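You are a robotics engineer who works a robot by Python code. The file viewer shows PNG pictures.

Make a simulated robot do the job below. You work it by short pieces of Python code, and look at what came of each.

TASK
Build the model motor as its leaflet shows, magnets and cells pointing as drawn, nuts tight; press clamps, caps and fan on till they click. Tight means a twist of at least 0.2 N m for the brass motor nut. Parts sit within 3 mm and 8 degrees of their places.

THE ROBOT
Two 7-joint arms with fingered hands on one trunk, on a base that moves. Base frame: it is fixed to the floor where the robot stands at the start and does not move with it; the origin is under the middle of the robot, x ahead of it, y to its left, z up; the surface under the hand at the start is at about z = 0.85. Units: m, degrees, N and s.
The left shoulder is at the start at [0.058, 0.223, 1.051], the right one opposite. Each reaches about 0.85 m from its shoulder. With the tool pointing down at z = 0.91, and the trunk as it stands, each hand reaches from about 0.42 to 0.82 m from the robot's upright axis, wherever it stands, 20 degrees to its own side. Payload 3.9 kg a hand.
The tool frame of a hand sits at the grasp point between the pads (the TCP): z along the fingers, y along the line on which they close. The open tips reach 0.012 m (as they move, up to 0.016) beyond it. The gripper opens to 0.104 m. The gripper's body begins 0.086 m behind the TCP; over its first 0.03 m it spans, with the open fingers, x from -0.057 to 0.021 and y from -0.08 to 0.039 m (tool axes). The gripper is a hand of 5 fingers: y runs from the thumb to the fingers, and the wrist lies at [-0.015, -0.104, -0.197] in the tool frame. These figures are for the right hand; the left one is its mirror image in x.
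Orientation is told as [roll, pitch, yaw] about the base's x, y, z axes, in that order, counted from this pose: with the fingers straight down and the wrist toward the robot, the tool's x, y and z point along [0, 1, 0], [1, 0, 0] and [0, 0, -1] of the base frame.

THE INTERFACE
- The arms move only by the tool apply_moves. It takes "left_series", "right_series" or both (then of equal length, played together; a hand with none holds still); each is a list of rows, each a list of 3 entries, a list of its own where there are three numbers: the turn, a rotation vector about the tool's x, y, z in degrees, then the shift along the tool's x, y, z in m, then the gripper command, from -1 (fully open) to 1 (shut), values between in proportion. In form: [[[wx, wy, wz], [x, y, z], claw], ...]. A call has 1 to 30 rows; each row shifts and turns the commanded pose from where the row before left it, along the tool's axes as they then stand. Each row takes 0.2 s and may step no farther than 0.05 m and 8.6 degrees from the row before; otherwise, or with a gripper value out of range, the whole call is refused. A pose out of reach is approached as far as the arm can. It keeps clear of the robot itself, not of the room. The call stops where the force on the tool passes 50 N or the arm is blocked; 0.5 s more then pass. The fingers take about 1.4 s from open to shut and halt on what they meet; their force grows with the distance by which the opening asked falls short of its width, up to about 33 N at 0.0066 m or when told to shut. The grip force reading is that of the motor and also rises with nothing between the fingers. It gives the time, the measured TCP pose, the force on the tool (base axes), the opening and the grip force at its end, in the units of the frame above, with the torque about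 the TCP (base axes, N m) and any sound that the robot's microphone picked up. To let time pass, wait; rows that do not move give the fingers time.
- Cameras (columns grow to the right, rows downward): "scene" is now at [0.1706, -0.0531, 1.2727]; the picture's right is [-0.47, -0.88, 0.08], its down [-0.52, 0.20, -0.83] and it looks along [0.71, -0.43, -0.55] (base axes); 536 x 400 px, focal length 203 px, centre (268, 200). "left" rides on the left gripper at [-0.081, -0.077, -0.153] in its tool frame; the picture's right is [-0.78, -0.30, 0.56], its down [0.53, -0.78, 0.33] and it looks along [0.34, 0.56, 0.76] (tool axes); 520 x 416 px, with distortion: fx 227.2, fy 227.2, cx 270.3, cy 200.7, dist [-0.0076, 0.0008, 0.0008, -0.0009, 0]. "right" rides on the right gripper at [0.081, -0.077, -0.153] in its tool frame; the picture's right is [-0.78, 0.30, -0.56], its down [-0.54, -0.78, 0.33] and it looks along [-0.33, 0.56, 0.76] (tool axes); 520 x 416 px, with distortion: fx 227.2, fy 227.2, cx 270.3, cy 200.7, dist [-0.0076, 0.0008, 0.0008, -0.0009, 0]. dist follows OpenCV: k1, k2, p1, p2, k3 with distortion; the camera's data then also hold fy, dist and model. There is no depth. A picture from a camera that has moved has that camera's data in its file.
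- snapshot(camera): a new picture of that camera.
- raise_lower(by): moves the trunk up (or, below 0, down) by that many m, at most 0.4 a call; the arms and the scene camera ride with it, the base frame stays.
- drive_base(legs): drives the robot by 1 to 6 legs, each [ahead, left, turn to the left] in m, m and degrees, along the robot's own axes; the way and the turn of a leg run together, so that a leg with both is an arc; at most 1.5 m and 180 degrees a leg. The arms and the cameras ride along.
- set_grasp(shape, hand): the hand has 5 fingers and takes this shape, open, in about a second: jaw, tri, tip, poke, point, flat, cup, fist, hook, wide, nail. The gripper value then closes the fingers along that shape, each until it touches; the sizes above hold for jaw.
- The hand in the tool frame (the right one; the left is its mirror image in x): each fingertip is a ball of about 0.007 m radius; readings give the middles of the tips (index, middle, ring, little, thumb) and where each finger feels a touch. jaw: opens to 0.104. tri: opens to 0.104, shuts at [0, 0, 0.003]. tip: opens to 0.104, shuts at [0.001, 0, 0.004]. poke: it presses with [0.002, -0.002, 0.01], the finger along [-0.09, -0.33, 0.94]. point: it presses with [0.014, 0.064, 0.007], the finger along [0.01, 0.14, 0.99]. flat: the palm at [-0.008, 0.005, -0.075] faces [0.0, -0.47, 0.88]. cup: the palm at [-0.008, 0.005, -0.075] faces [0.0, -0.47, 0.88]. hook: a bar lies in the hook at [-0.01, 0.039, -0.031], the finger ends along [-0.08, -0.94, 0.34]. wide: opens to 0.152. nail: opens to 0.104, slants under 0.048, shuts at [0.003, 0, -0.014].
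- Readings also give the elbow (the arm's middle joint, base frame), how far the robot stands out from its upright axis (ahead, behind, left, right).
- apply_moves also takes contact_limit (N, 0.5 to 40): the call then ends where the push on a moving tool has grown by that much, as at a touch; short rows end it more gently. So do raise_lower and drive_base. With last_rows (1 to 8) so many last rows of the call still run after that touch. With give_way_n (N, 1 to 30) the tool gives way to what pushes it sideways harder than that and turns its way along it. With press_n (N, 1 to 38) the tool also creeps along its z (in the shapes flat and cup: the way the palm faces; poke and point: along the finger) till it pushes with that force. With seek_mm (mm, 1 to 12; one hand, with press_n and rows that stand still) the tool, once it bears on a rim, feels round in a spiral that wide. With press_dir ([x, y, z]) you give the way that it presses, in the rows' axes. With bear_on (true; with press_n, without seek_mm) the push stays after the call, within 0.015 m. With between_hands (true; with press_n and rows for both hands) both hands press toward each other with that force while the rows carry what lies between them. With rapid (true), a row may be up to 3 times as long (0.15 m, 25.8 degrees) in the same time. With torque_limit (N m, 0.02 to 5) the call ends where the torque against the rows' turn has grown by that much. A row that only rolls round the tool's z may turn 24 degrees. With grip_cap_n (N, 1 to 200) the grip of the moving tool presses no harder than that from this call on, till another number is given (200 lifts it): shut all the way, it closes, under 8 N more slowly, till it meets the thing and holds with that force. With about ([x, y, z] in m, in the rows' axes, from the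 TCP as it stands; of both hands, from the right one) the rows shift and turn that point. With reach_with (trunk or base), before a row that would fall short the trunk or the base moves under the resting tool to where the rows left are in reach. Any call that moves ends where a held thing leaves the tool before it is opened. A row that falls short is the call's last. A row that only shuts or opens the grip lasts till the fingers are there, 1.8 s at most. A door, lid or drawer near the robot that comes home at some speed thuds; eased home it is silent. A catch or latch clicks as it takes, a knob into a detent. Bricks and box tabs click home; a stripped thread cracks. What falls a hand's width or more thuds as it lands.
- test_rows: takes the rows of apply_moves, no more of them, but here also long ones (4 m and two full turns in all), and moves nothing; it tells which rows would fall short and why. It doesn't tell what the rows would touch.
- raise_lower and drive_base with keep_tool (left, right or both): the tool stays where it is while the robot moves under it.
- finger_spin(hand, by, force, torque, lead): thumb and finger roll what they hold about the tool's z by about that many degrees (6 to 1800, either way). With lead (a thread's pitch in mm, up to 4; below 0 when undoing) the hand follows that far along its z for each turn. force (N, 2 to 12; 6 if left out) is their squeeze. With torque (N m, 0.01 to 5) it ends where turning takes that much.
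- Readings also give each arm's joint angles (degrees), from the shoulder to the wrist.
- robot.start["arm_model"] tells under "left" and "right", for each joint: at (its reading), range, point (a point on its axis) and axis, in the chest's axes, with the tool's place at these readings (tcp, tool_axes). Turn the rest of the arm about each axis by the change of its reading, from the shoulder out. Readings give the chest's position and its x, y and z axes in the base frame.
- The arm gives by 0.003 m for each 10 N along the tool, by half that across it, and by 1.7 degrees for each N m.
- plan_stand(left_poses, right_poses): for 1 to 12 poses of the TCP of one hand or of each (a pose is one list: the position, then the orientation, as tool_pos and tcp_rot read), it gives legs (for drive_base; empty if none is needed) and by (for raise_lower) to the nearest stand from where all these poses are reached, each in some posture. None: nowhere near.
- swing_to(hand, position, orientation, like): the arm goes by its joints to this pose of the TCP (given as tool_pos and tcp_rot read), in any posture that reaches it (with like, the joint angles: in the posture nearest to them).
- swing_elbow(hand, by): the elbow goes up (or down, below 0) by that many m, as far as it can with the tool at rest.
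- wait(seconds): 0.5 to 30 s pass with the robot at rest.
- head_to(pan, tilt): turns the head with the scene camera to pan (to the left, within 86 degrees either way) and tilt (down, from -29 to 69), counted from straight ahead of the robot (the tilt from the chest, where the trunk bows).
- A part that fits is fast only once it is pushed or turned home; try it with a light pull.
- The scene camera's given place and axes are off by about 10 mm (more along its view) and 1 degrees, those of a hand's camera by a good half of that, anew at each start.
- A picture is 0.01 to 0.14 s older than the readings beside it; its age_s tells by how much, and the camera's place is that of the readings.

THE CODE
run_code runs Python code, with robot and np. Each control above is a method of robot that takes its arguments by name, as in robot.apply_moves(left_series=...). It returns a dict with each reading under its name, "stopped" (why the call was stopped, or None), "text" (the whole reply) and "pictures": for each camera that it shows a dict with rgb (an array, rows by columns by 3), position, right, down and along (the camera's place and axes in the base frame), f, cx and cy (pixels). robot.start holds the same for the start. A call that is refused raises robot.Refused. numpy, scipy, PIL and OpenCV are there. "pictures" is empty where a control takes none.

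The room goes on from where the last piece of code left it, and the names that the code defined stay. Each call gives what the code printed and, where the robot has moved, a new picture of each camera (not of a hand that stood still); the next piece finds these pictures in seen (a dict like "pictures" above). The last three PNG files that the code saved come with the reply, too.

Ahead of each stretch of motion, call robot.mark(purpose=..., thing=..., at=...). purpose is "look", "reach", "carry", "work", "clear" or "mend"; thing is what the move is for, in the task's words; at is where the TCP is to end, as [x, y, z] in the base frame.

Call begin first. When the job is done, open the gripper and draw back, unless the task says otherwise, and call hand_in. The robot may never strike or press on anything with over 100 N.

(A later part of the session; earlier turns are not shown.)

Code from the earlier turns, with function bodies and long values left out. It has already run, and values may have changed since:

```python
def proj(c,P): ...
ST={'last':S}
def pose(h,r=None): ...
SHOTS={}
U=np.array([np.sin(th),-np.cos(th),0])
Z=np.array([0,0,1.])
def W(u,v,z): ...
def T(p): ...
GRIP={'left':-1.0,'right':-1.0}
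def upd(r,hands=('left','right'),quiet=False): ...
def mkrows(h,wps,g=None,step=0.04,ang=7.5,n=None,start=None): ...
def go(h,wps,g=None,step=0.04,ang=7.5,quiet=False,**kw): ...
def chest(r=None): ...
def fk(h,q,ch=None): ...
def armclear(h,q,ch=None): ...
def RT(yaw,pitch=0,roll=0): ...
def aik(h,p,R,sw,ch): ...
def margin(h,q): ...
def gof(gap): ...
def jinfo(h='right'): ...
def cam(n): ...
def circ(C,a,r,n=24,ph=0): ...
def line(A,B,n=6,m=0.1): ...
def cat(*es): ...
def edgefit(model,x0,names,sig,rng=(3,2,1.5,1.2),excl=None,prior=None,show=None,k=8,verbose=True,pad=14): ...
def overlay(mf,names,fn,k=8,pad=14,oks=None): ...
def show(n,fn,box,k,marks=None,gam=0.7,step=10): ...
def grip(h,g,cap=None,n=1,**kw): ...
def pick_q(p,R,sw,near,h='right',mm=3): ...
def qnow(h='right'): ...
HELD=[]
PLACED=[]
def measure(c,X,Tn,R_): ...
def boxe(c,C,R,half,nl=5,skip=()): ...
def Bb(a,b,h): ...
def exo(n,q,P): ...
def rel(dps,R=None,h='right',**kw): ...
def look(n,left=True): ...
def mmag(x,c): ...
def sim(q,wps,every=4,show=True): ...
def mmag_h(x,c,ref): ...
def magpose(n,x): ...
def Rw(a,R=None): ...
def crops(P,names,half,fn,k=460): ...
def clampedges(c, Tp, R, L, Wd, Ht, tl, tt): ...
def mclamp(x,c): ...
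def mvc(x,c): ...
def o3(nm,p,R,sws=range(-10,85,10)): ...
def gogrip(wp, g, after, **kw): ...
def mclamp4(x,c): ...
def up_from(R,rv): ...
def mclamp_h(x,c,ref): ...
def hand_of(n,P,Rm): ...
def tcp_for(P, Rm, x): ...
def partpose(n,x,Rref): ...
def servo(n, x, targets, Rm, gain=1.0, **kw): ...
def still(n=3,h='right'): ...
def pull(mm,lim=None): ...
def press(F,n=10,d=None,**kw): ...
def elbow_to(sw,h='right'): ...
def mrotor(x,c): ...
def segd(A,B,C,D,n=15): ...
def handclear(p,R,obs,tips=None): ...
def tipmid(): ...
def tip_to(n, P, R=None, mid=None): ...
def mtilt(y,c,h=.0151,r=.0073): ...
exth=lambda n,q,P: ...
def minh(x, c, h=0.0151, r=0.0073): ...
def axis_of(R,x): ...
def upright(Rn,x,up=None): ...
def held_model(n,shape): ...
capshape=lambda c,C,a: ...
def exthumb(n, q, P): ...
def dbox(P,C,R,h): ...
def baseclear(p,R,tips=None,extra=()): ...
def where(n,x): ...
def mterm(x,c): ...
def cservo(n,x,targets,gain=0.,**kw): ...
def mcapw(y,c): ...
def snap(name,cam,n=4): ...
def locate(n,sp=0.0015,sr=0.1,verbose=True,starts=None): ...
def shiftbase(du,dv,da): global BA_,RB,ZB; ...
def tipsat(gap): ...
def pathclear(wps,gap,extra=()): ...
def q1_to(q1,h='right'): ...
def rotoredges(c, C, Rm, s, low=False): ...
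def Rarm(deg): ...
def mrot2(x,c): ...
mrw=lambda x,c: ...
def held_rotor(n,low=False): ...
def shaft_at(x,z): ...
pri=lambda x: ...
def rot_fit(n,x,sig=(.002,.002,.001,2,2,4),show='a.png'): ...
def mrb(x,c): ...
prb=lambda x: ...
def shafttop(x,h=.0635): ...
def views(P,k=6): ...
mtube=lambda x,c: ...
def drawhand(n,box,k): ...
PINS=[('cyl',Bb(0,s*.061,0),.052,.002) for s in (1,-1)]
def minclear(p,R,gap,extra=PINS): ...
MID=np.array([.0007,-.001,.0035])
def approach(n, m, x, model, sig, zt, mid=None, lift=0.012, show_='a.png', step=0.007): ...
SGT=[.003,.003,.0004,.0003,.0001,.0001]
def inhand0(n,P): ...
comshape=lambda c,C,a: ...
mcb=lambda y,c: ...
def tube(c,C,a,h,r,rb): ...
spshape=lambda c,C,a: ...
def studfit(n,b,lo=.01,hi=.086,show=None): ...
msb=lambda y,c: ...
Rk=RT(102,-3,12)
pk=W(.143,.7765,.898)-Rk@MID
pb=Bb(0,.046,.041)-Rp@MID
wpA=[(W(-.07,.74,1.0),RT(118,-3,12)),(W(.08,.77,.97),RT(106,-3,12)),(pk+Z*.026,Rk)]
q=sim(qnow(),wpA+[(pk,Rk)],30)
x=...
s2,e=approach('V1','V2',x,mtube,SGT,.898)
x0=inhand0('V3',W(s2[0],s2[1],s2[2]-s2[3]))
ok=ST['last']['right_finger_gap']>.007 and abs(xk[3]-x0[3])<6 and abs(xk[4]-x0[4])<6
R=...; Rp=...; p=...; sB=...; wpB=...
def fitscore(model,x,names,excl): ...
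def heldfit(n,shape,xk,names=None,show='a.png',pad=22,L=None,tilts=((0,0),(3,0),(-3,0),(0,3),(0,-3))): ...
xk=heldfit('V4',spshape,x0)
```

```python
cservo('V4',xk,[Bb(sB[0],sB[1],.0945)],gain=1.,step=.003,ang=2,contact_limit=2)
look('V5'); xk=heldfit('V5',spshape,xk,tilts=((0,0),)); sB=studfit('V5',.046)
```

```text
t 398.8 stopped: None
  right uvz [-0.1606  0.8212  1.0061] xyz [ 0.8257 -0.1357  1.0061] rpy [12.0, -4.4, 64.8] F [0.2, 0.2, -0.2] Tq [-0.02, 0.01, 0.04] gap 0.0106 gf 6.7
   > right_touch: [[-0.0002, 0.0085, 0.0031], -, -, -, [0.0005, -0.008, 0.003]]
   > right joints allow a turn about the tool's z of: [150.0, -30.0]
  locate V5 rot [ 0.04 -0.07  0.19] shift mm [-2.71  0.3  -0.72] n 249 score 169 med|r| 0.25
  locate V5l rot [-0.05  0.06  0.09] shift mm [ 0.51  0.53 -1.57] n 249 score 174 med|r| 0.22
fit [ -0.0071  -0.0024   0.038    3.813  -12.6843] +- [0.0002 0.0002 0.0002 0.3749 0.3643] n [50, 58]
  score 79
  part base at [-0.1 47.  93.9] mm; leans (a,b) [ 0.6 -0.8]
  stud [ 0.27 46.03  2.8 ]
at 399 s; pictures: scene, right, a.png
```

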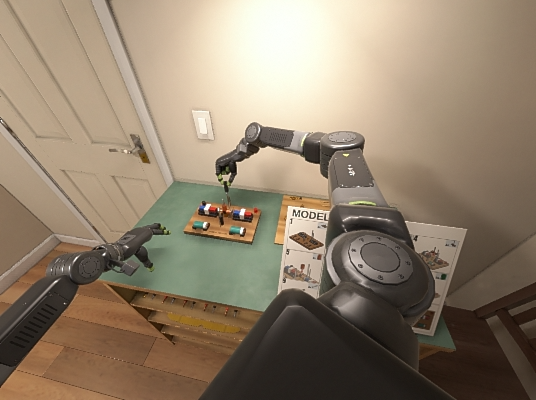

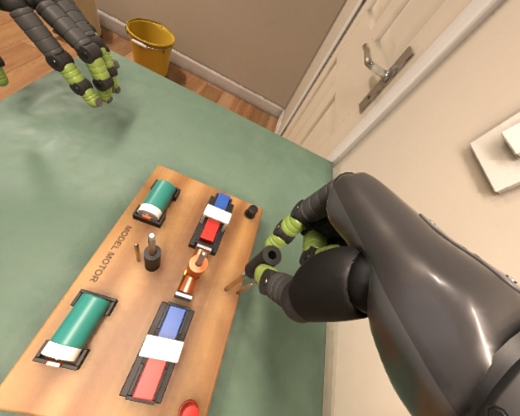

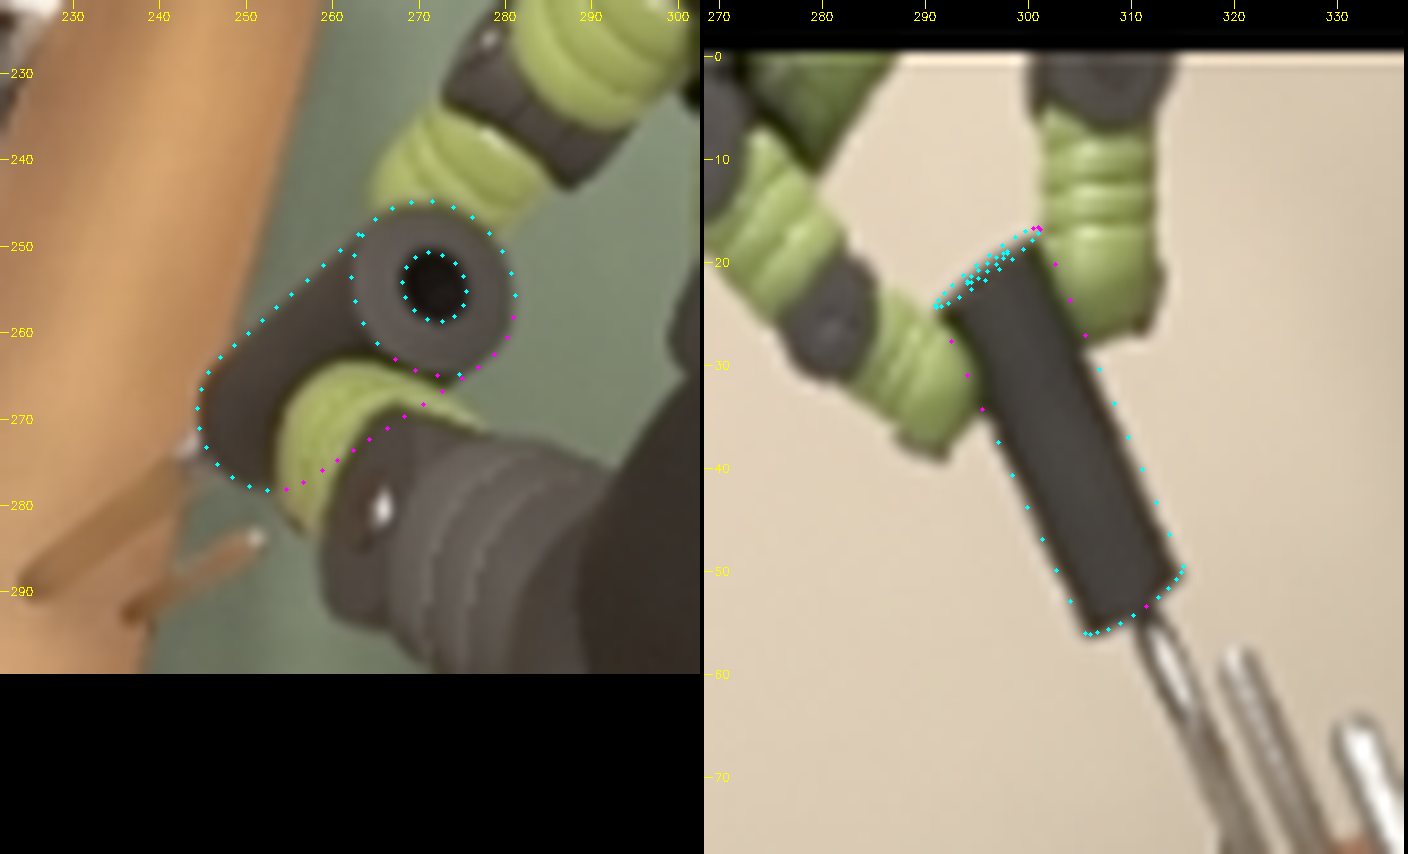

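```python
r=cservo('V5',xk,[Bb(sB[0],sB[1],.0932),Bb(sB[0],sB[1],.082)],gain=.5,step=.002,contact_limit=2.5)
if not r['stopped']: r=rel([-Z*.077],step=.005,contact_limit=4)
look('V6'); xk=heldfit('V6',spshape,xk,tilts=((0,0),),pad=30); c=cam('V6'); print(baseclear(c['p'],c['R'],tipsat(.024),PINS)); jinfo()
```

```text
t 400.6 stopped: None
  right uvz [-0.163   0.8225  0.9949] xyz [ 0.8277 -0.1339  0.9949] rpy [12.5, -4.3, 64.8] F [0.6, -0.1, -0.3] Tq [0.0, 0.0, 0.01] gap 0.0106 gf 6.8
   > right_touch: [[-0.0001, 0.008, 0.0035], -, -, -, [-0.0007, -0.0078, 0.003]]
   > right joints allow a turn about the tool's z of: [150.0, -30.0]
t 404.7 stopped: None
  right uvz [-0.1616  0.8227  0.917 ] xyz [ 0.8274 -0.1353  0.917 ] rpy [12.5, -4.3, 64.8] F [0.1, -0.6, 0.3] Tq [-0.02, -0.01, -0.03] gap 0.0106 gf 6.9
   > right_touch: [[-0.0003, 0.0084, 0.003], -, -, -, [0.0004, -0.0073, 0.0025]]
   > right joints allow a turn about the tool's z of: [20.0, -20.0]
  locate V6 rot [ 0.04 -0.04  0.13] shift mm [-1.39 -1.18 -0.7 ] n 192 score 130 med|r| 0.25
  locate V6l rot [-0.04  0.04  0.08] shift mm [ 0.51  0.62 -1.58] n 248 score 169 med|r| 0.24
fit [ -0.0066  -0.0025   0.0385   3.8788 -12.2934] +- [0.0002 0.0003 0.0003 0.4327 0.3777] n [45, 42]
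  score 58
  part base at [ 0.3 45.9  4.5] mm; leans (a,b) [0.5 0.1]
{8: (np.float64(26.0), 12), 10: (np.float64(29.9), 12), 12: (np.float64(5.8), 4), 'studB': (np.float64(3.5), 4)}
  joints [70.4, 60.1, -89.9, 51.6, 135.6, -46.3, -51.3] sw 78 clear 36 tips [[0.0005, 0.0128, 0.0032], [-0.0081, -0.003, -0.0594], [-0.0251, -0.0037, -0.0658], [-0.0368, -0.0053, -0.0698], [0.0, -0.0117, 0.0022]] trunk [-0.374, 0.018]
at 405 s; pictures: scene, right, a.png
```

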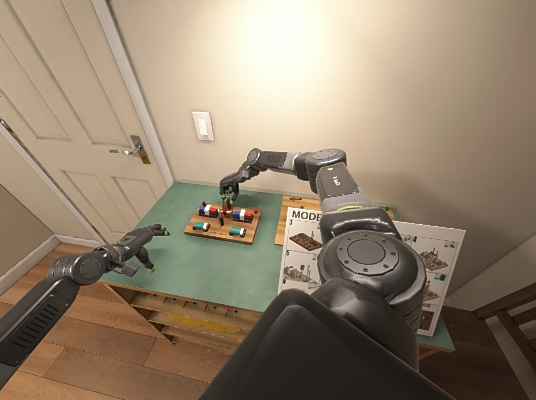

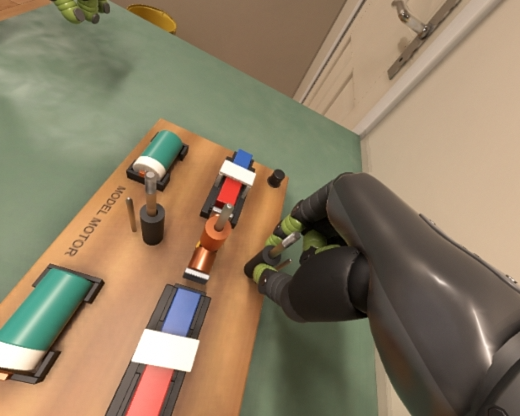

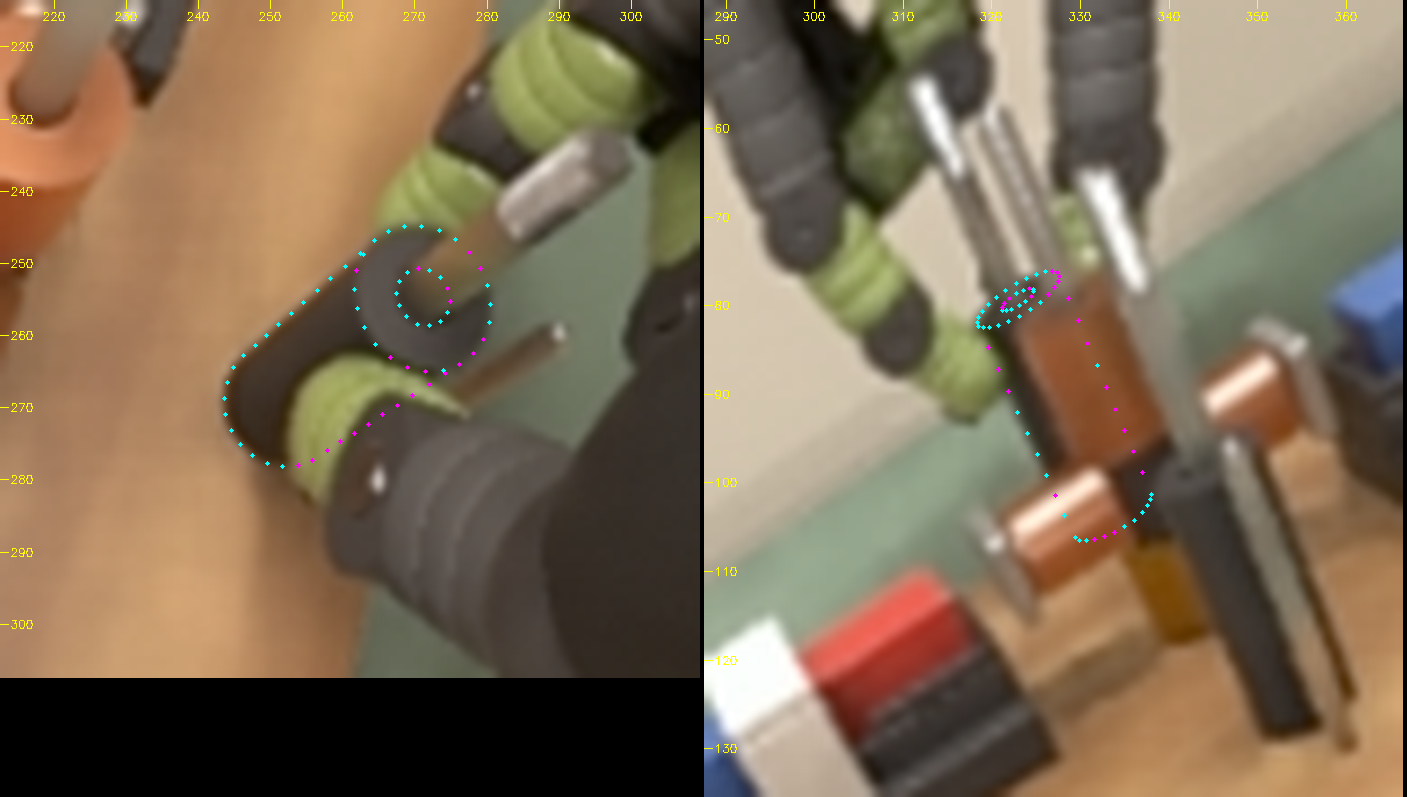

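```python
r=rel([-Z*.003],step=.003,contact_limit=3)
robot.mark(purpose='clear',thing='black spacer',at=Bb(0,.046,.125).tolist())
HELD[:]=[]; grip('right',gof(.023)); rel([Z*.02,Z*.088],step=.018); jinfo()
look('V7'); y=edgefit(msb,[0,.046,0.],['V7'],[.0005,.0005,.002],excl=exo)
PLACED.append(('cyl',Bb(0,.046,0),.0453,.008))
P=W(.139,.892,.862); v=views(P); print(v); crops(P,v,.04,'a.png')
P=W(.108,.955,.862); v=views(P); print(v); crops(P,v,.04,'b.png')
```

```text
t 405.4 stopped: None
  right uvz [-0.1619  0.8221  0.9139] xyz [ 0.827  -0.1348  0.9139] rpy [12.5, -4.3, 64.8] F [-0.4, 0.9, -0.8] Tq [-0.04, -0.01, 0.02] gap 0.0106 gf 7.1
   > right_touch: [[0.0001, 0.0077, 0.0031], -, -, -, [0.0011, -0.008, 0.0038]]
   > right joints allow a turn about the tool's z of: [20.0, -20.0]
t 406.9 stopped: None
  right uvz [-0.1633  0.8211  0.9139] xyz [ 0.8265 -0.1331  0.9139] rpy [12.5, -4.3, 64.8] F [-0.3, -0.4, 0.2] Tq [0.0, 0.01, 0.0] gap 0.0223 gf 0.1
   > left_mean force: [-0.02, -0.09, -0.05]
   > right_mean force: [0.17, -0.1, -0.01]
   > right joints allow a turn about the tool's z of: [20.0, -20.0]
  tips [[-0.0003, 0.0185, 0.0044], [-0.0089, -0.0042, -0.0473], [-0.0245, -0.0076, -0.0561], [-0.0365, -0.008, -0.0614], [-0.0002, -0.0186, 0.0036]]
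t 408.9 stopped: None
  right uvz [-0.1626  0.8219  1.0015] xyz [ 0.827  -0.1341  1.0015] rpy [12.5, -4.3, 64.8] F [-0.1, -0.2, -0.3] Tq [-0.06, 0.03, 0.01] gap 0.0222 gf 0.1
   > right joints allow a turn about the tool's z of: [150.0, -30.0]
  joints [83.4, 65.2, -94.0, 59.8, 128.8, -51.4, -40.1] sw 82 clear 70 tips [[-0.0003, 0.0185, 0.0044], [-0.0089, -0.0041, -0.0466], [-0.0256, -0.0074, -0.0545], [-0.0376, -0.0094, -0.0607], [-0.0002, -0.0186, 0.0036]] trunk [-0.374, 0.018]
  locate V7 rot [ 0.01 -0.03  0.13] shift mm [-0.9  -0.54 -0.16] n 237 score 163 med|r| 0.24
  locate V7l rot [-0.05  0.07  0.1 ] shift mm [ 0.47  0.59 -1.61] n 255 score 179 med|r| 0.22
fit [-0.0005  0.0458 -0.0011] +- [0.0005 0.0004 0.0019] n [65]
['G7', 'G6', 'G2', 'G3', 'G1', 'G1b']
['G7', 'G2', 'G3', 'G6', 'G1', 'G1b']
at 409 s; pictures: scene, right, a.png, b.png
```

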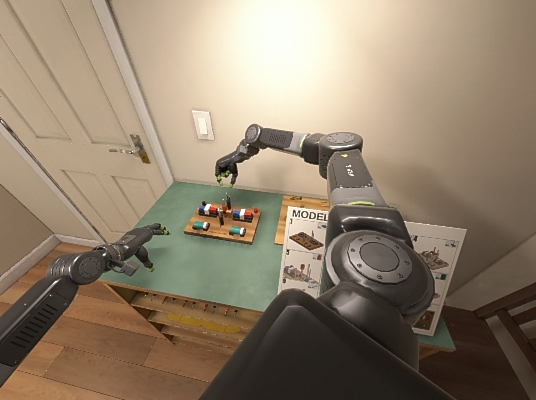

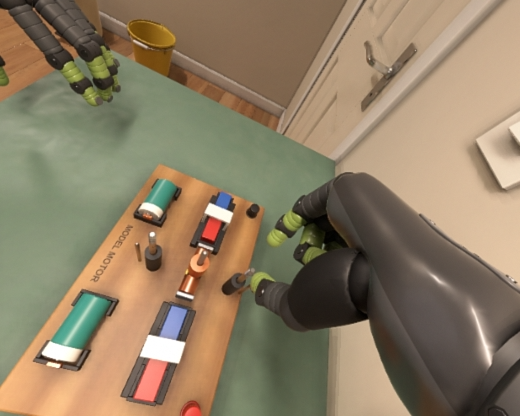

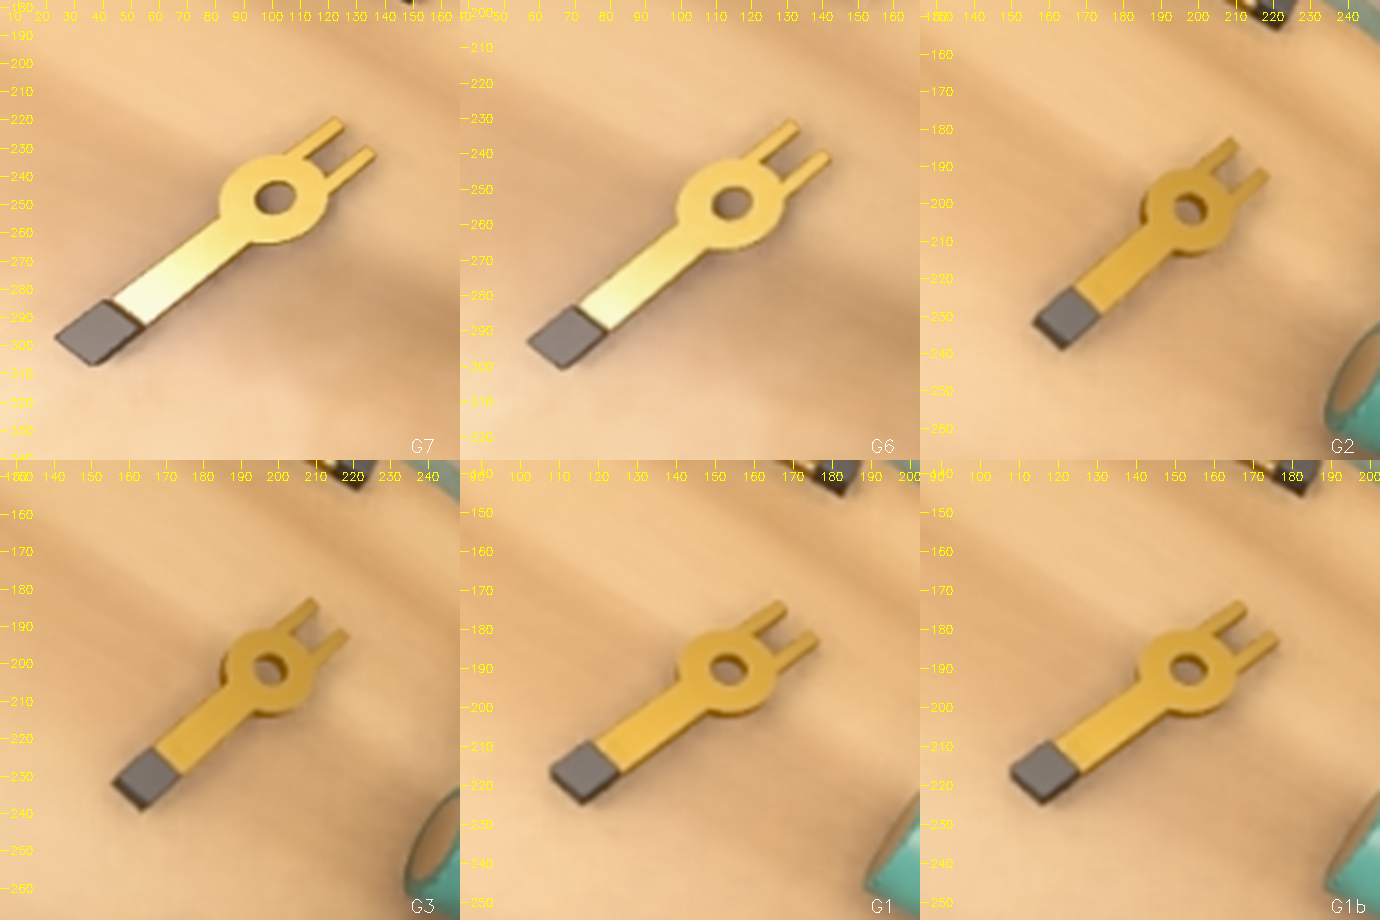

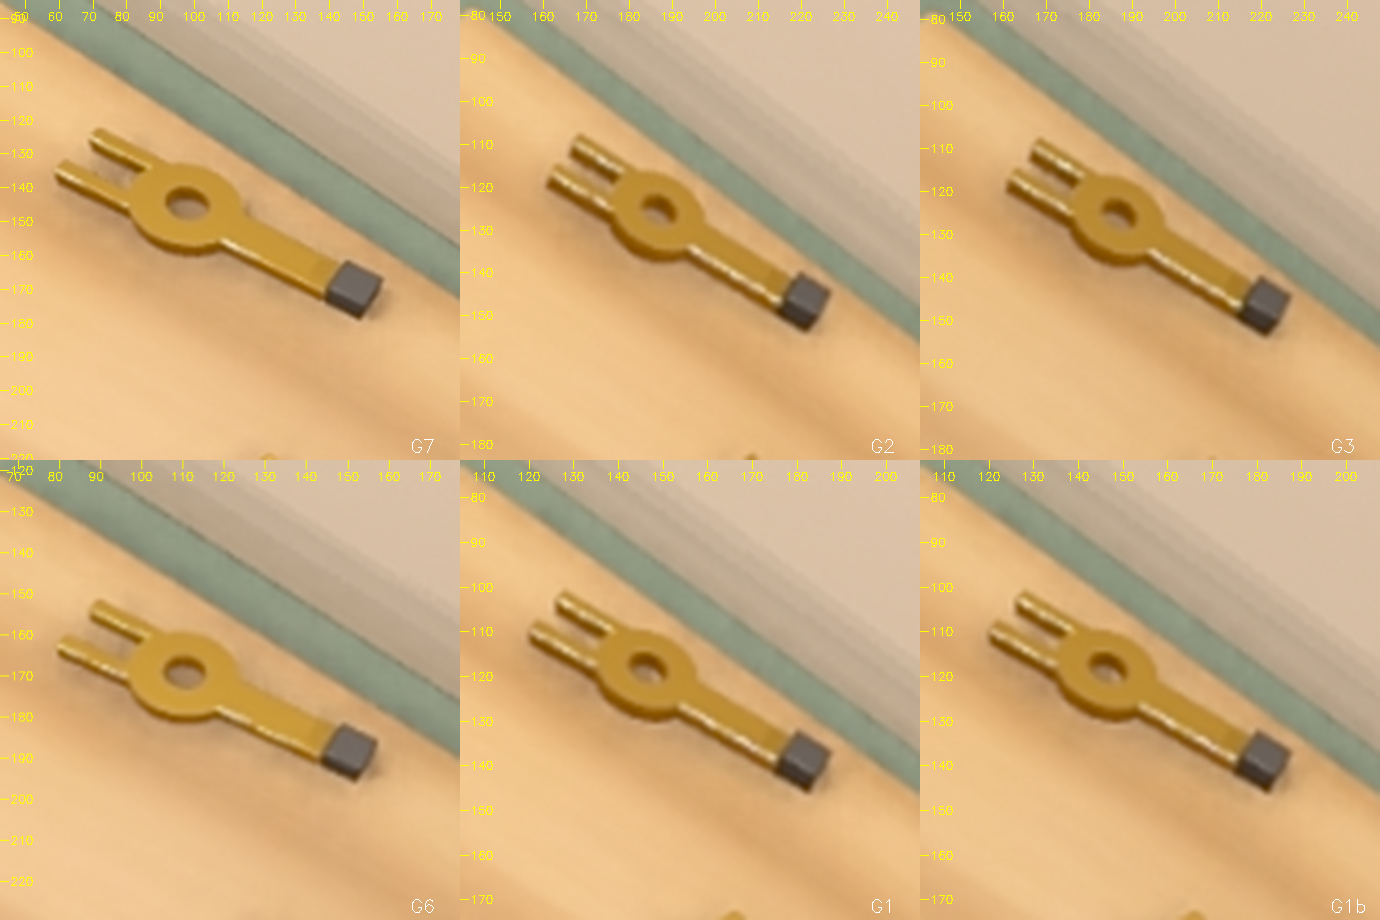

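```python
def brushedges(c,C,Rm,s):
    # C: middle of the hole at the underside; Rm columns: toward the carbon, side, up
    Rr,rh,t,wa,L0,L1,wc,tc,gi,go_,Lf=s; a,b,z=Rm.T; f=lambda x,y,h:C+a*x+b*y+z*h; o=c['position']; es=[]
    def seg(A,B_,n,v=True): P,Tn=line(A,B_,n); return (P,Tn,np.full(n,bool(v)))
    an=np.radians(np.r_[np.linspace(33,133,9),-np.linspace(33,133,9)]); rad=np.cos(an)[:,None]*a+np.sin(an)[:,None]*b; tn=-np.sin(an)[:,None]*a+np.cos(an)[:,None]*b
    es.append((C+z*t+Rr*rad,tn,np.full(18,(o-C-z*t)@z>0)|(((o-C-Rr*rad)*rad).sum(1)>0)))
    es.append((C+Rr*rad,tn,((o-C-Rr*rad)*rad).sum(1)>0))
    P,Tn=circ(C+z*t,z,rh,14); es.append((P,Tn,np.full(len(P),(o-C-z*t)@z>.01)))
    for sg in (1,-1):
        es.append(seg(f(.0105,sg*wa,t),f(L0-.001,sg*wa,t),7)); es.append(seg(f(.0105,sg*wa,0),f(L0-.001,sg*wa,0),7,(o-f(.02,sg*wa,0))@b*sg>0))
        es.append(seg(f(-.009,sg*go_,t),f(-Lf+.001,sg*go_,t),5)); es.append(seg(f(-.009,sg*go_,0),f(-Lf+.001,sg*go_,0),5,(o-f(-.015,sg*go_,0))@b*sg>0))
        es.append(seg(f(-.0105,sg*gi,t),f(-Lf+.001,sg*gi,t),5)); es.append(seg(f(-Lf,sg*(gi+.0006),t),f(-Lf,sg*(go_-.0006),t),2))
        es.append(seg(f(-Lf,sg*(gi+.0006),0),f(-Lf,sg*(go_-.0006),0),2,(o-f(-Lf,0,0))@a<0))
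    es.append(boxe(c,f((L0+L1)/2,0,tc/2),Rm,np.array([(L1-L0)/2+1e-6,wc,tc/2]),nl=4) if False else boxfix(c,f((L0+L1)/2,0,tc/2),Rm,np.array([(L1-L0)/2,wc,tc/2])))
    return cat(*es)
def boxfix(c,C,R,half,n=3):
    o=c['position'];P=[];Tn=[];vis=[]; t=np.linspace(-.6,.6,n)[:,None]
    for k in range(3):
        i,j=[(1,2),(0,2),(0,1)][k]
        for si in (1,-1):
            for sj in (1,-1):
                m=C+R[:,i]*si*half[i]+R[:,j]*sj*half[j]; P.append(m+t*R[:,k]*half[k]); Tn.append(np.tile(R[:,k],(n,1)))
                v=((o-m)@R[:,i]*si>0 or (o-m)@R[:,j]*sj>0) and not (k==1 and si==-1 and sj==-1); vis.append(np.full(n,v))
    return np.vstack(P),np.vstack(Tn),np.concatenate(vis)
BN=['G7','G6','G2','G1','B0']
def mbr2(x,c):
    k={id(cam(n)['rgb']):i for i,n in enumerate(BN)}[id(c['rgb'])]; o=x[17+2*k:19+2*k]
    return cat(brushedges(c,W(x[0]+o[0],x[1]+o[1],.8585),Rarm(x[2]),x[6:17]),brushedges(c,W(x[3]+o[0],x[4]+o[1],.8585),Rarm(x[5]),x[6:17]))
x0=np.r_[.099,.9545,5,.141,.900,-104, .009,.0033,.003,.004,.029,.0365,.004,.005,.0028,.0055,.019, 0,0,0,0,.001,0,0,0,0,0]
xs=edgefit(mbr2,x0,BN,[.002,.002,3]*2+[.0015]*11+[.0012]*10,rng=(4,3,3,2,1.5,1.2),excl=exo); print((1e3*xs[6:]).round(1),xs[:6])
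for tag,sl in (('a',slice(0,3)),('b',slice(3,6))):
    def mm(c):
        k={id(cam(n)['rgb']):i for i,n in enumerate(BN)}[id(c['rgb'])]; o=xs[17+2*k:19+2*k]; y=xs[sl]; return brushedges(c,W(y[0]+o[0],y[1]+o[1],.8585),Rarm(y[2]),xs[6:17])
    overlay(mm,['G7','G2'],tag+'.png',8,6,None)
```

```text
fit [   0.0991    0.954     7.0042    0.1407    0.9008 -103.4718    0.009     0.0035    0.0039    0.0036    0.0282    0.0363    0.0039    0.0068    0.0029
    0.0062    0.0191    0.0001    0.0005   -0.       -0.0006    0.0013   -0.0005    0.0001   -0.0009   -0.0005    0.0016] +- [0.001  0.001  0.164  0.001  0.001  0.1004 0.     0.     0.0002 0.0001 0.0001 0.0001 0.0001 0.0003 0.0001 0.0001 0.0001 0.001  0.001  0.001  0.001  0.001
 0.001  0.001  0.001  0.001  0.001 ] n [223, 231, 228, 234, 165]
[ 9.   3.5  3.9  3.6 28.2 36.3  3.9  6.8  2.9  6.2 19.1  0.1  0.5 -0.  -0.6  1.3 -0.5  0.1 -0.9 -0.5  1.6] [   0.0991    0.954     7.0042    0.1407    0.9008 -103.4718]
at 409 s; pictures: a.png, b.png
```

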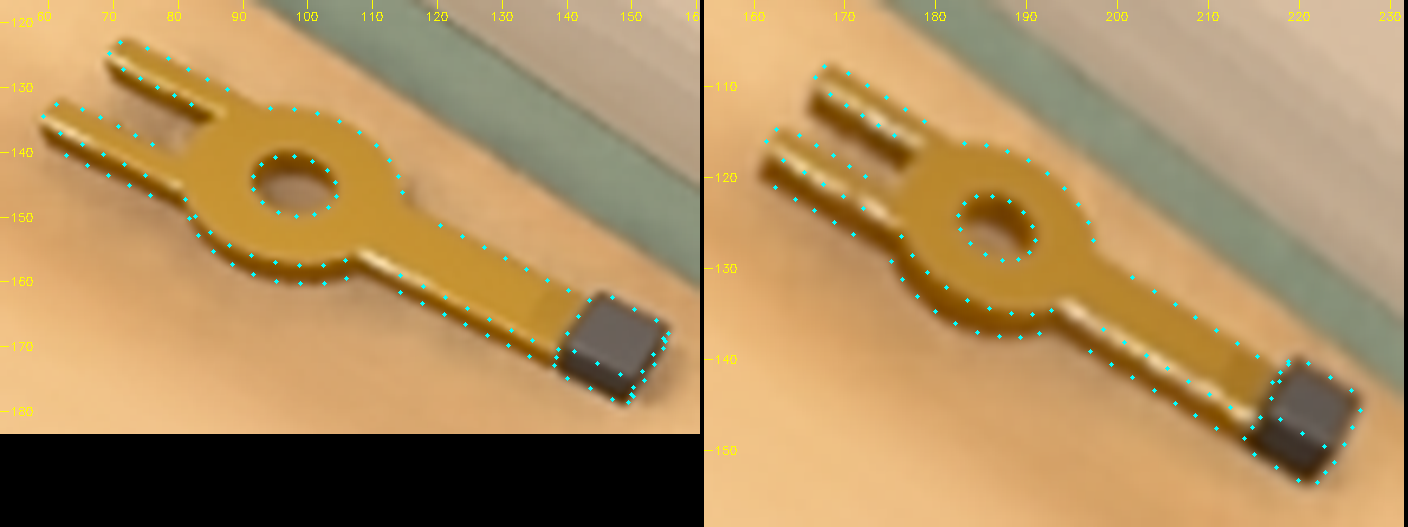

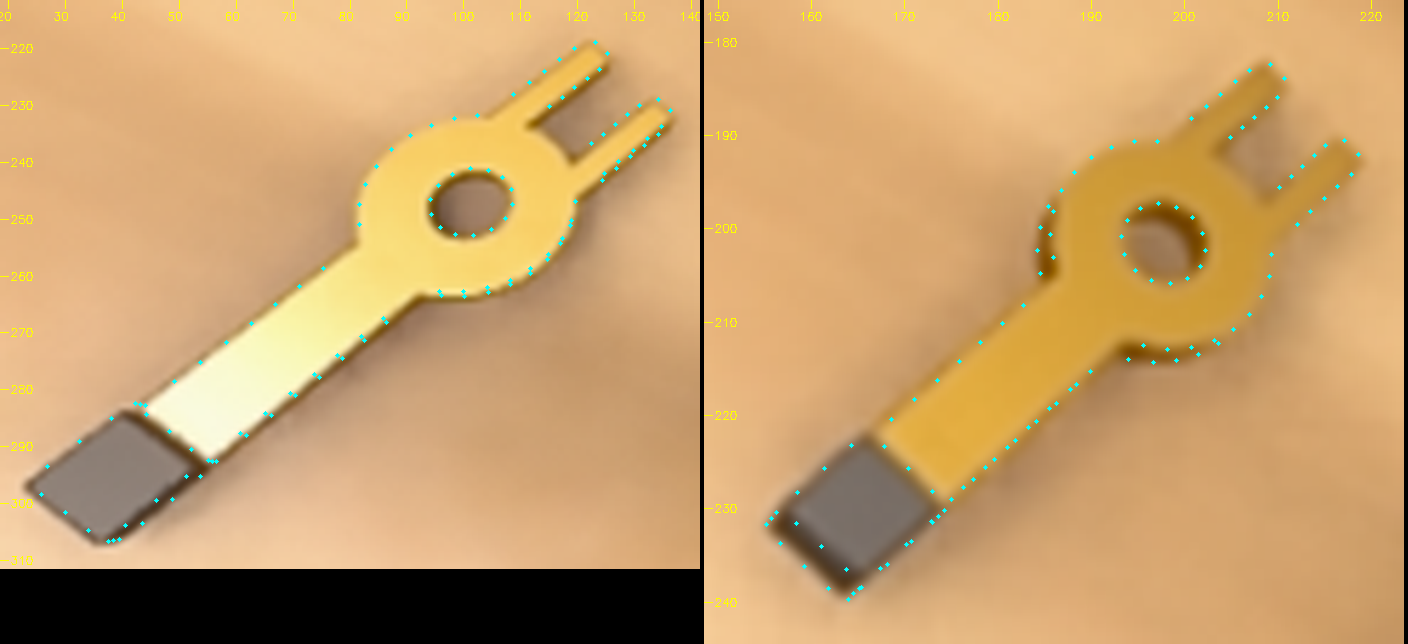

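```python
BS=xs[6:17].copy(); brA=xs[0:3].copy(); brB=xs[3:6].copy()
Rk=RT(76.5,0,5); pk=W(brB[0],brB[1],.862); pv=pk+Z*.04
wpA=[(W(-.06,.84,1.0),RT(82,-3,10)),(W(.08,.885,.96),RT(78,0,6)),(pv,Rk)]
q=sim(qnow(),wpA+[(pk,Rk)],3)
Rp=RT(90,0,5); pb=Bb(0,.046,.047)
sim(q,[(pk+Z*.05,Rk),(W(0.0,.86,.985),RT(84,0,5)),(pb+Z*.07+U*.02,Rp),(pb+Z*.055,Rp),(pb,Rp)],30)
robot.mark(purpose='reach',thing='brush',at=pk.tolist())
go('right',wpA); jinfo()
r=upd(robot.set_grasp(shape='nail',hand='right'),('right',)); GRIP['right']=-1; print(r['right_fingertips'])
r=grip('right',gof(.029))
snap('N1','right'); snap('N1l','left'); snap('N1s','scene'); show('N1','a.png',(200,170,380,340),5)
```

```text
[-0.096  0.832  1.002] yaw   83 [ 83  75 -95  68 127 -50 -41] sw 81 leaf 74 wall 76
   [-0.016  0.854  0.987] yaw   81 [ 81  84 -96  70 129 -50 -46] sw 78 leaf 77 wall 67
   [0.061 0.879 0.965] yaw   79 [ 78  90 -98  68 134 -50 -56] sw 73 leaf 80 wall 54
   [0.125 0.897 0.917] yaw   77 [  72   90 -105   60  151  -48  -73] sw 60 leaf 77 wall 41
   [0.141 0.901 0.862] yaw   76 [  57   84 -103   51  164  -47  -87] sw 48 leaf 58 wall 39
   err 0.0170 min leaf 58 wall 37 margin 0 end [  57   84 -103   51  164  -47  -87] sw 48
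   [-0.164  0.82   0.92 ] yaw   90 [ 71  60 -87  55 121 -47 -46] sw 82 leaf 36 wall 93
   err 0.0001 min leaf 36 wall 38 margin 3 end [ 71  60 -87  55 121 -47 -46] sw 82
t 411.4 stopped: None
  right uvz [0.1413 0.8996 0.9031] xyz [ 0.7939 -0.446   0.9031] rpy [5.2, -0.1, 55.9] F [-0.3, 0.1, -0.1] Tq [-0.03, 0.02, -0.01] gap 0.0222 gf 0.1
   > right joints allow a turn about the tool's z of: [20.0, -30.0]
  joints [65.8, 90.9, -102.2, 59.1, 155.8, -47.0, -77.3] sw 57 clear 77 tips [[-0.0003, 0.0185, 0.0044], [-0.0089, -0.0041, -0.0466], [-0.0256, -0.0074, -0.0545], [-0.0376, -0.0094, -0.0607], [-0.0002, -0.0186, 0.0036]] trunk [-0.374, 0.018]
t 412.3 stopped: None
  right uvz [0.141  0.8998 0.9034] xyz [ 0.7942 -0.4458  0.9034] rpy [5.2, 0.0, 56.0] F [-0.3, 0.1, 0.1] Tq [0.03, 0.0, -0.01] gap 0.0979 gf 0.1
[[-0.0006, 0.0571, 0.0026], [-0.0089, -0.0041, -0.0466], [-0.0256, -0.0074, -0.0545], [-0.0376, -0.0094, -0.0607], [0.001, -0.0584, 0.0024]]
t 414.8 stopped: None
  right uvz [0.1411 0.8998 0.9034] xyz [ 0.7942 -0.4459  0.9034] rpy [5.2, 0.0, 56.0] F [-0.6, 0.0, 0.1] Tq [-0.02, 0.0, 0.01] gap 0.0275 gf 0.1
   > left_mean force: [0.15, -0.14, 0.06]
   > right_mean force: [-0.2, 0.0, 0.16]
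   > right joints allow a turn about the tool's z of: [20.0, -30.0]
  tips [[0.0012, 0.0206, -0.0128], [-0.0089, -0.0041, -0.0466], [-0.0256, -0.0074, -0.0545], [-0.0352, -0.0079, -0.0618], [0.0023, -0.0228, -0.0149]]
at 415 s; pictures: scene, right, a.png
```

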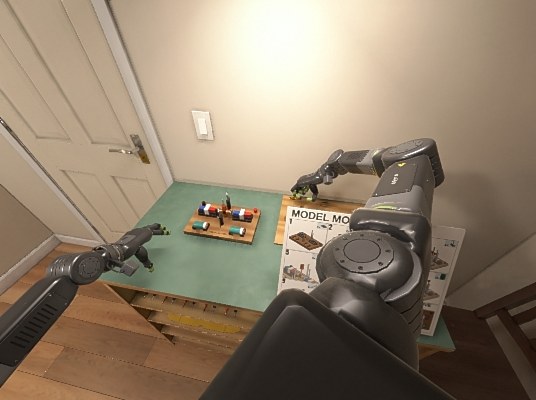

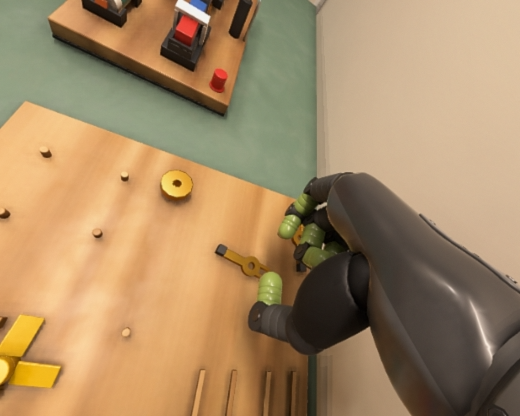

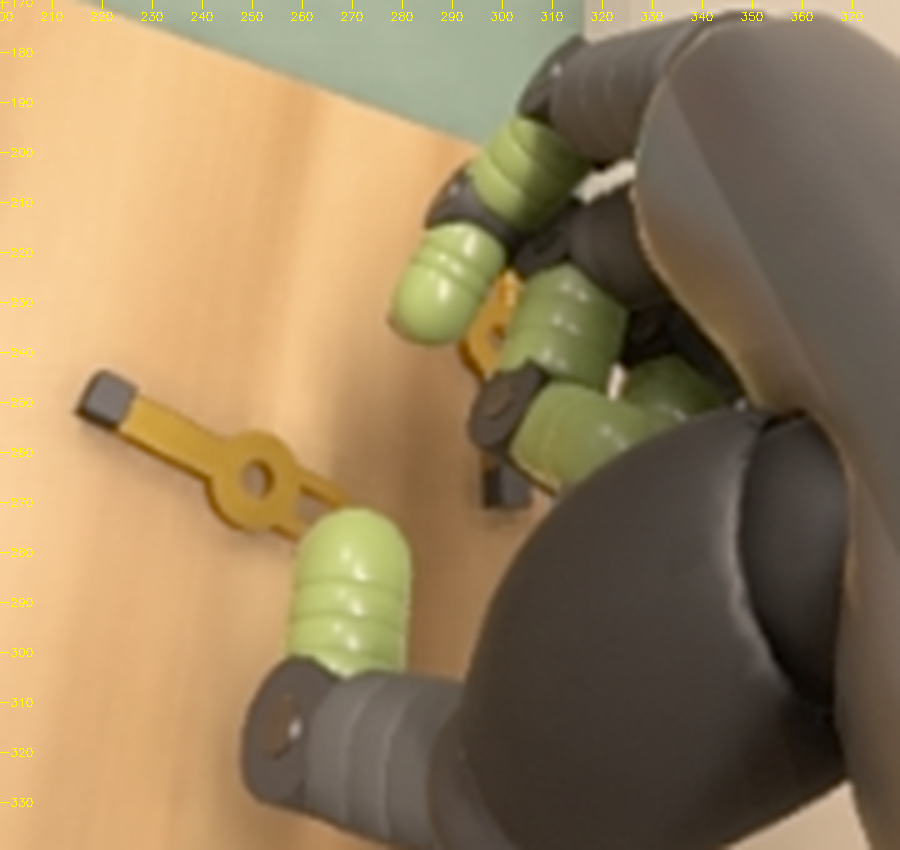

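```python
o3('pick B',W(brB[0],brB[1],.853),Rk,range(40,85,8)); 
print([ (k,v) for k,v in robot.start['arm_model']['right'].items() if k!='joints'] if False else [j['range'] for j in robot.start['arm_model']['right']['joints']] if 'joints' in robot.start['arm_model']['right'] else robot.start['arm_model']['right'].keys())
c=cam('N1l'); print(proj(c,pose('right')[0])); q=proj(c,pose('right')[0])[0]
show('N1l','a.png',(int(q[0])-50,max(0,int(q[1])-60),min(520,int(q[0])+50),int(q[1])+40),9)
```

```text
pick B
     sw  40 leaf  +61 wall  +37 [75, 82, -128, 50] [-1, 46, 87]
     sw  48 leaf  +52 wall  +37 [52, 83, -98, 50] [-11, 47, 92]
     sw  56 leaf  +41 wall  +37 [26, 83, -64, 50] [-21, 48, 97]  [159, -48, -83]
     sw  64 leaf  +27 wall  +37 [8, 81, -40, 50] [-31, 49, 101]  [149, -49, -79]
     sw  72 leaf  +12 wall  +37 [-1, 78, -24, 50] [-41, 51, 105]  [139, -51, -75]
     sw  80 leaf   -3 wall  +37 [-5, 75, -12, 50] [-50, 54, 108]  [130, -54, -72]
dict_keys(['at', 'range', 'point', 'axis', 'slides', 'tcp', 'tool_axes'])
[[486.2147 -39.5748]]
at 415 s; pictures: a.png
```

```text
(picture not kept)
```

```python
print(robot.start['arm_model']['right']['range'])
for yw,rl in ((76.5,5),(76.5,0),(66,5),(56,5)):
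    print(yw,rl); R_=RT(yw,0,rl); p_=W(brB[0],brB[1],.853)
    for sw in (48,52,56,60):
        qs=[q for q in aik('right',p_,R_,sw,chest()) if q[5]<0 and q[2]<30 and margin('right',q)>-10]
        if qs: print('   ',sw,qs[0].round().astype(int),'leaf %.0f margin %.0f'%(1e3*armclear('right',qs[0]),margin('right',qs[0])))
print('A')
for yw,rl in ((7,5),(35,5)):
    o3('A %d'%yw,W(brA[0],brA[1],.853),RT(yw,0,rl),range(40,85,10))
```

```text
[[-66.0, 170.0], [-23.0, 147.0], [-147.0, 147.0], [2.0, 144.0], [-164.0, 164.0], [-115.0, 115.0], [-172.0, 172.0]]
76.5 5
    52 [ 38  83 -80  50 164 -47 -85] leaf 47 margin 0
    56 [ 26  83 -64  50 159 -48 -83] leaf 41 margin 5
    60 [ 16  82 -51  50 153 -48 -81] leaf 34 margin 11
76.5 0
    52 [ 29  86 -71  57 162 -39 -87] leaf 57 margin 2
    56 [  7  85 -47  57 156 -39 -84] leaf 50 margin 8
    60 [ -5  84 -31  57 151 -40 -81] leaf 42 margin 13
66 5
    52 [ 18  86 -61  58 162 -36 -76] leaf 57 margin 2
    56 [ -1  85 -38  58 156 -37 -72] leaf 50 margin 8
    60 [-11  84 -24  58 150 -37 -69] leaf 42 margin 14
56 5
    52 [-31  88 -12  65 158 -26 -63] leaf 60 margin 6
    56 [-36  86  -3  65 150 -27 -59] leaf 54 margin 14
    60 [-37  84   1  65 143 -28 -55] leaf 47 margin 21
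A
A 7
     sw  50 leaf  +73 wall   -8 [90, 80, -135, 69] [-122, 24, -98]  [58, -24, 82]
     sw  60 leaf  +54 wall   -8 [56, 82, -93, 69] [-123, 29, -105]  [57, -29, 75]
     sw  70 leaf  +32 wall   -8 [21, 81, -50, 69] [-126, 33, -111]  [54, -33, 69]
     sw  80 leaf   +6 wall   -8 [4, 76, -25, 69] [-129, 38, -118]  [51, -38, 62]
A 35
     sw  50 leaf  +61 wall   -8 [74, 81, -118, 59] [-44, 16, 161]  [136, -16, -20]
     sw  60 leaf  +45 wall   -8 [41, 82, -77, 59] [117, -20, -9]
     sw  70 leaf  +25 wall   -8 [16, 80, -43, 59] [104, -24, -5]
     sw  80 leaf   +2 wall   -8 [4, 76, -23, 59] [94, -29, -3]
at 415 s; pictures: none, as the robot has not moved
```

```python
mbw=lambda x,c: brushedges(c,W(x[0],x[1],x[3]),Rarm(x[2]),BS)
xB=edgefit(mbw,[*brB,.8585],['N1'],[.003,.003,3,.0003],excl=exo,show='a.png',rng=(4,3,2,1.5,1.2))
Rk=RT(xB[2]+180,0,2); NM=np.array([.0035,-.001,-.014]); pk=tip_to('N1',W(xB[0],xB[1],.8665),Rk,mid=NM); print(T(pk))
p,R=pose('right')
for sw in (62,66,70):
    q2=pick_q(p,R,sw,qnow(),'right',0); print(sw,q2.round()); q3=sim(q2,[(pk+Z*.015,Rk),(pk-Z*.004,Rk)],40)
    Rp=RT(90,0,2); pb=Bb(0,.046,.040)
    sim(q3,[(pk+Z*.05,Rk),(W(0.0,.86,.985),RT(84,0,2))],40)
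```

```text
fit [   0.1404    0.9015 -103.8383    0.8586] +- [0.0002 0.0002 0.35   0.0006] n [94]
[0.1402 0.9046 0.8524]
62 [-28.  87.  -4.  57. 149. -49. -75.]
   [0.14  0.905 0.848] yaw   76 [ -8  76 -14  52 132 -48 -74] sw 76 leaf 3 wall 36
   err 0.0001 min leaf 3 wall 36 margin 20 end [ -8  76 -14  52 132 -48 -74] sw 76
   [0.    0.86  0.985] yaw   84 [-37 105   5  74 150 -39 -61] sw 56 leaf 130 wall 77
   err 0.0001 min leaf 20 wall 36 margin 5 end [-37 105   5  74 150 -39 -61] sw 56
66 [-29.  86.   1.  57. 145. -50. -72.]
   [0.14  0.905 0.848] yaw   76 [ -8  76 -13  52 132 -49 -73] sw 77 leaf 2 wall 36
   err 0.0001 min leaf 2 wall 36 margin 22 end [ -8  76 -13  52 132 -49 -73] sw 77
   [0.    0.86  0.985] yaw   84 [-42 100  17  74 138 -42 -55] sw 65 leaf 113 wall 77
   err 0.0000 min leaf 19 wall 36 margin 20 end [-42 100  17  74 138 -42 -55] sw 65
70 [-28.  84.   3.  57. 140. -51. -70.]
   [0.14  0.905 0.848] yaw   76 [ -8  75 -11  52 130 -49 -73] sw 78 leaf -1 wall 36
   err 0.0000 min leaf -1 wall 36 margin 26 end [ -8  75 -11  52 130 -49 -73] sw 78
   [0.    0.86  0.985] yaw   84 [-45  98  22  74 135 -43 -53] sw 67 leaf 108 wall 77
   err 0.0002 min leaf 15 wall 36 margin 21 end [-45  98  22  74 135 -43 -53] sw 67
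at 415 s; pictures: a.png
```

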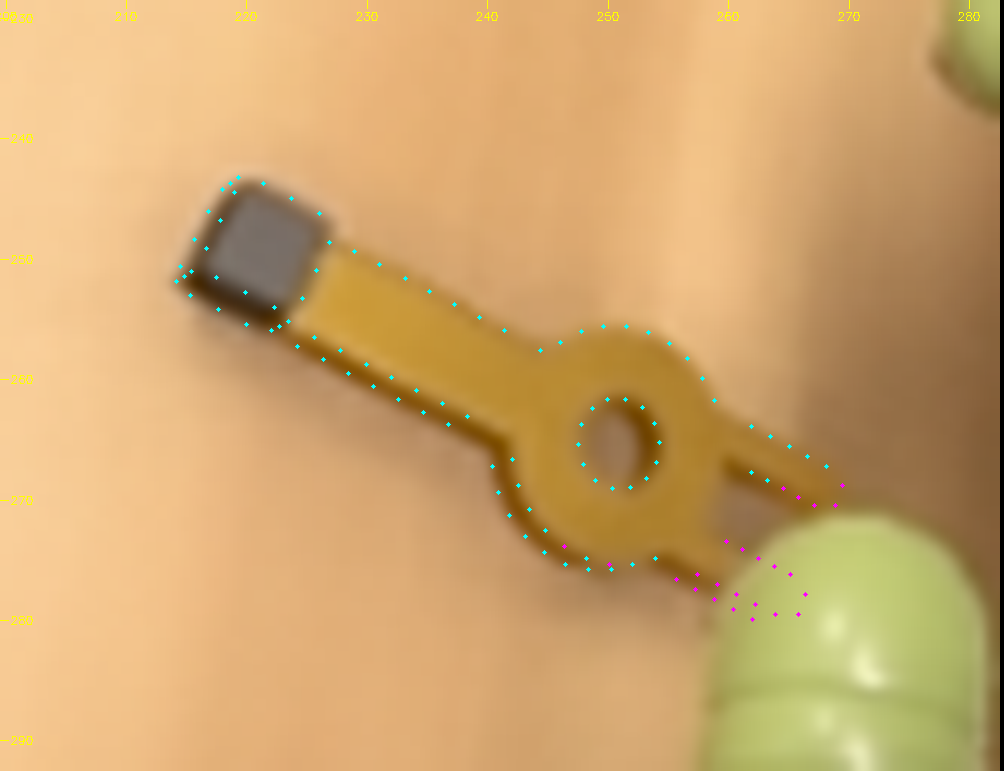

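```python
rows=mkrows('right',[(pk+Z*.015,Rk),(pk-Z*.006,Rk)],step=.01)
print(robot.test_rows(right_series=rows)['text'][:900])
p,R=pose('right')
for sw in (58,58.5,59,59.5,60):
    q2=pick_q(p,R,sw,qnow(),'right',0); print(sw,q2.round(),round(fk('right',q2)[2][3][2]-fk('right',qnow())[2][3][2],4)); q3=sim(q2,[(pk+Z*.015,Rk),(pk-Z*.004,Rk)],show=False)
```

```text
every row is in reach
right fingertips at the last pose, as now bent (base frame): [[0.809, -0.429, 0.859], [0.805, -0.456, 0.893], [0.817, -0.468, 0.9], [0.825, -0.475, 0.907], [0.785, -0.464, 0.861]]
58 [-14.  89. -21.  57. 154. -48. -77.] -0.006
   err 0.0000 min leaf 14 wall 36 margin 13 end [ -5  78 -21  52 139 -47 -76] sw 71
58.5 [-19.  89. -16.  57. 154. -48. -77.] -0.007
   err 0.0000 min leaf 9 wall 36 margin 15 end [ -6  77 -18  52 136 -47 -75] sw 73
59 [-22.  89. -12.  57. 153. -48. -76.] -0.0079
   err 0.0000 min leaf 7 wall 36 margin 17 end [ -7  77 -16  52 134 -48 -74] sw 74
59.5 [-24.  89. -10.  57. 153. -48. -76.] -0.0089
   err 0.0001 min leaf 5 wall 36 margin 18 end [ -7  77 -15  52 134 -48 -74] sw 75
60 [-25.  88.  -8.  57. 152. -49. -76.] -0.0099
   err 0.0001 min leaf 4 wall 36 margin 19 end [ -7  76 -14  52 133 -48 -74] sw 76
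at 415 s; pictures: scene
```

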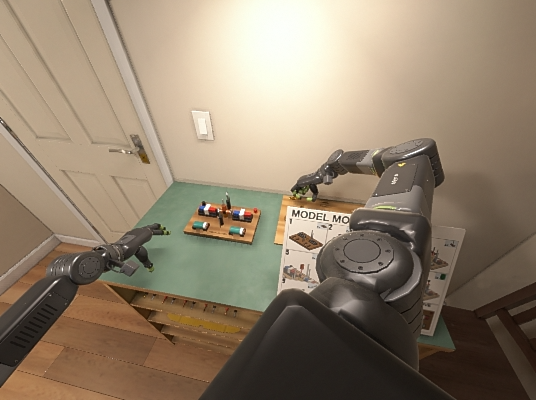

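```python
go('right',[(pk+Z*.010,Rk)],step=.01); jinfo()
snap('N2','right'); xB=edgefit(mbw,xB,['N2'],[.003,.003,3,.0003],excl=exo,show='a.png',pad=25); c=cam('N2')
print('hole in tool',(1e3*c['R'].T@(W(xB[0],xB[1],.8765)-c['p'])).round(1),'tips',(1e3*tipmid()).round(1))
```

```text
t 416.5 stopped: None
  right uvz [0.1414 0.9035 0.8611] xyz [ 0.7975 -0.4475  0.8611] rpy [1.7, 0.2, 55.9] F [-0.7, 0.4, 0.3] Tq [-0.01, 0.0, -0.01] gap 0.0283 gf 0.1
   > right joints allow a turn about the tool's z of: [20.0, -30.0]
  joints [54.3, 87.1, -98.0, 56.8, 164.4, -41.0, -86.0] sw 50 clear 65 tips [[0.0021, 0.0223, -0.0126], [-0.0089, -0.0041, -0.0466], [-0.0256, -0.0074, -0.0545], [-0.0352, -0.0079, -0.0618], [0.0023, -0.0228, -0.0149]] trunk [-0.374, 0.018]
fit [   0.1415    0.9011 -103.8962    0.8585] +- [0.0002 0.0003 0.2796 0.0005] n [104]
hole in tool [  2.8  -0.7 -15.3] tips [  2.2  -0.3 -13.8]
at 417 s; pictures: scene, right, a.png
```

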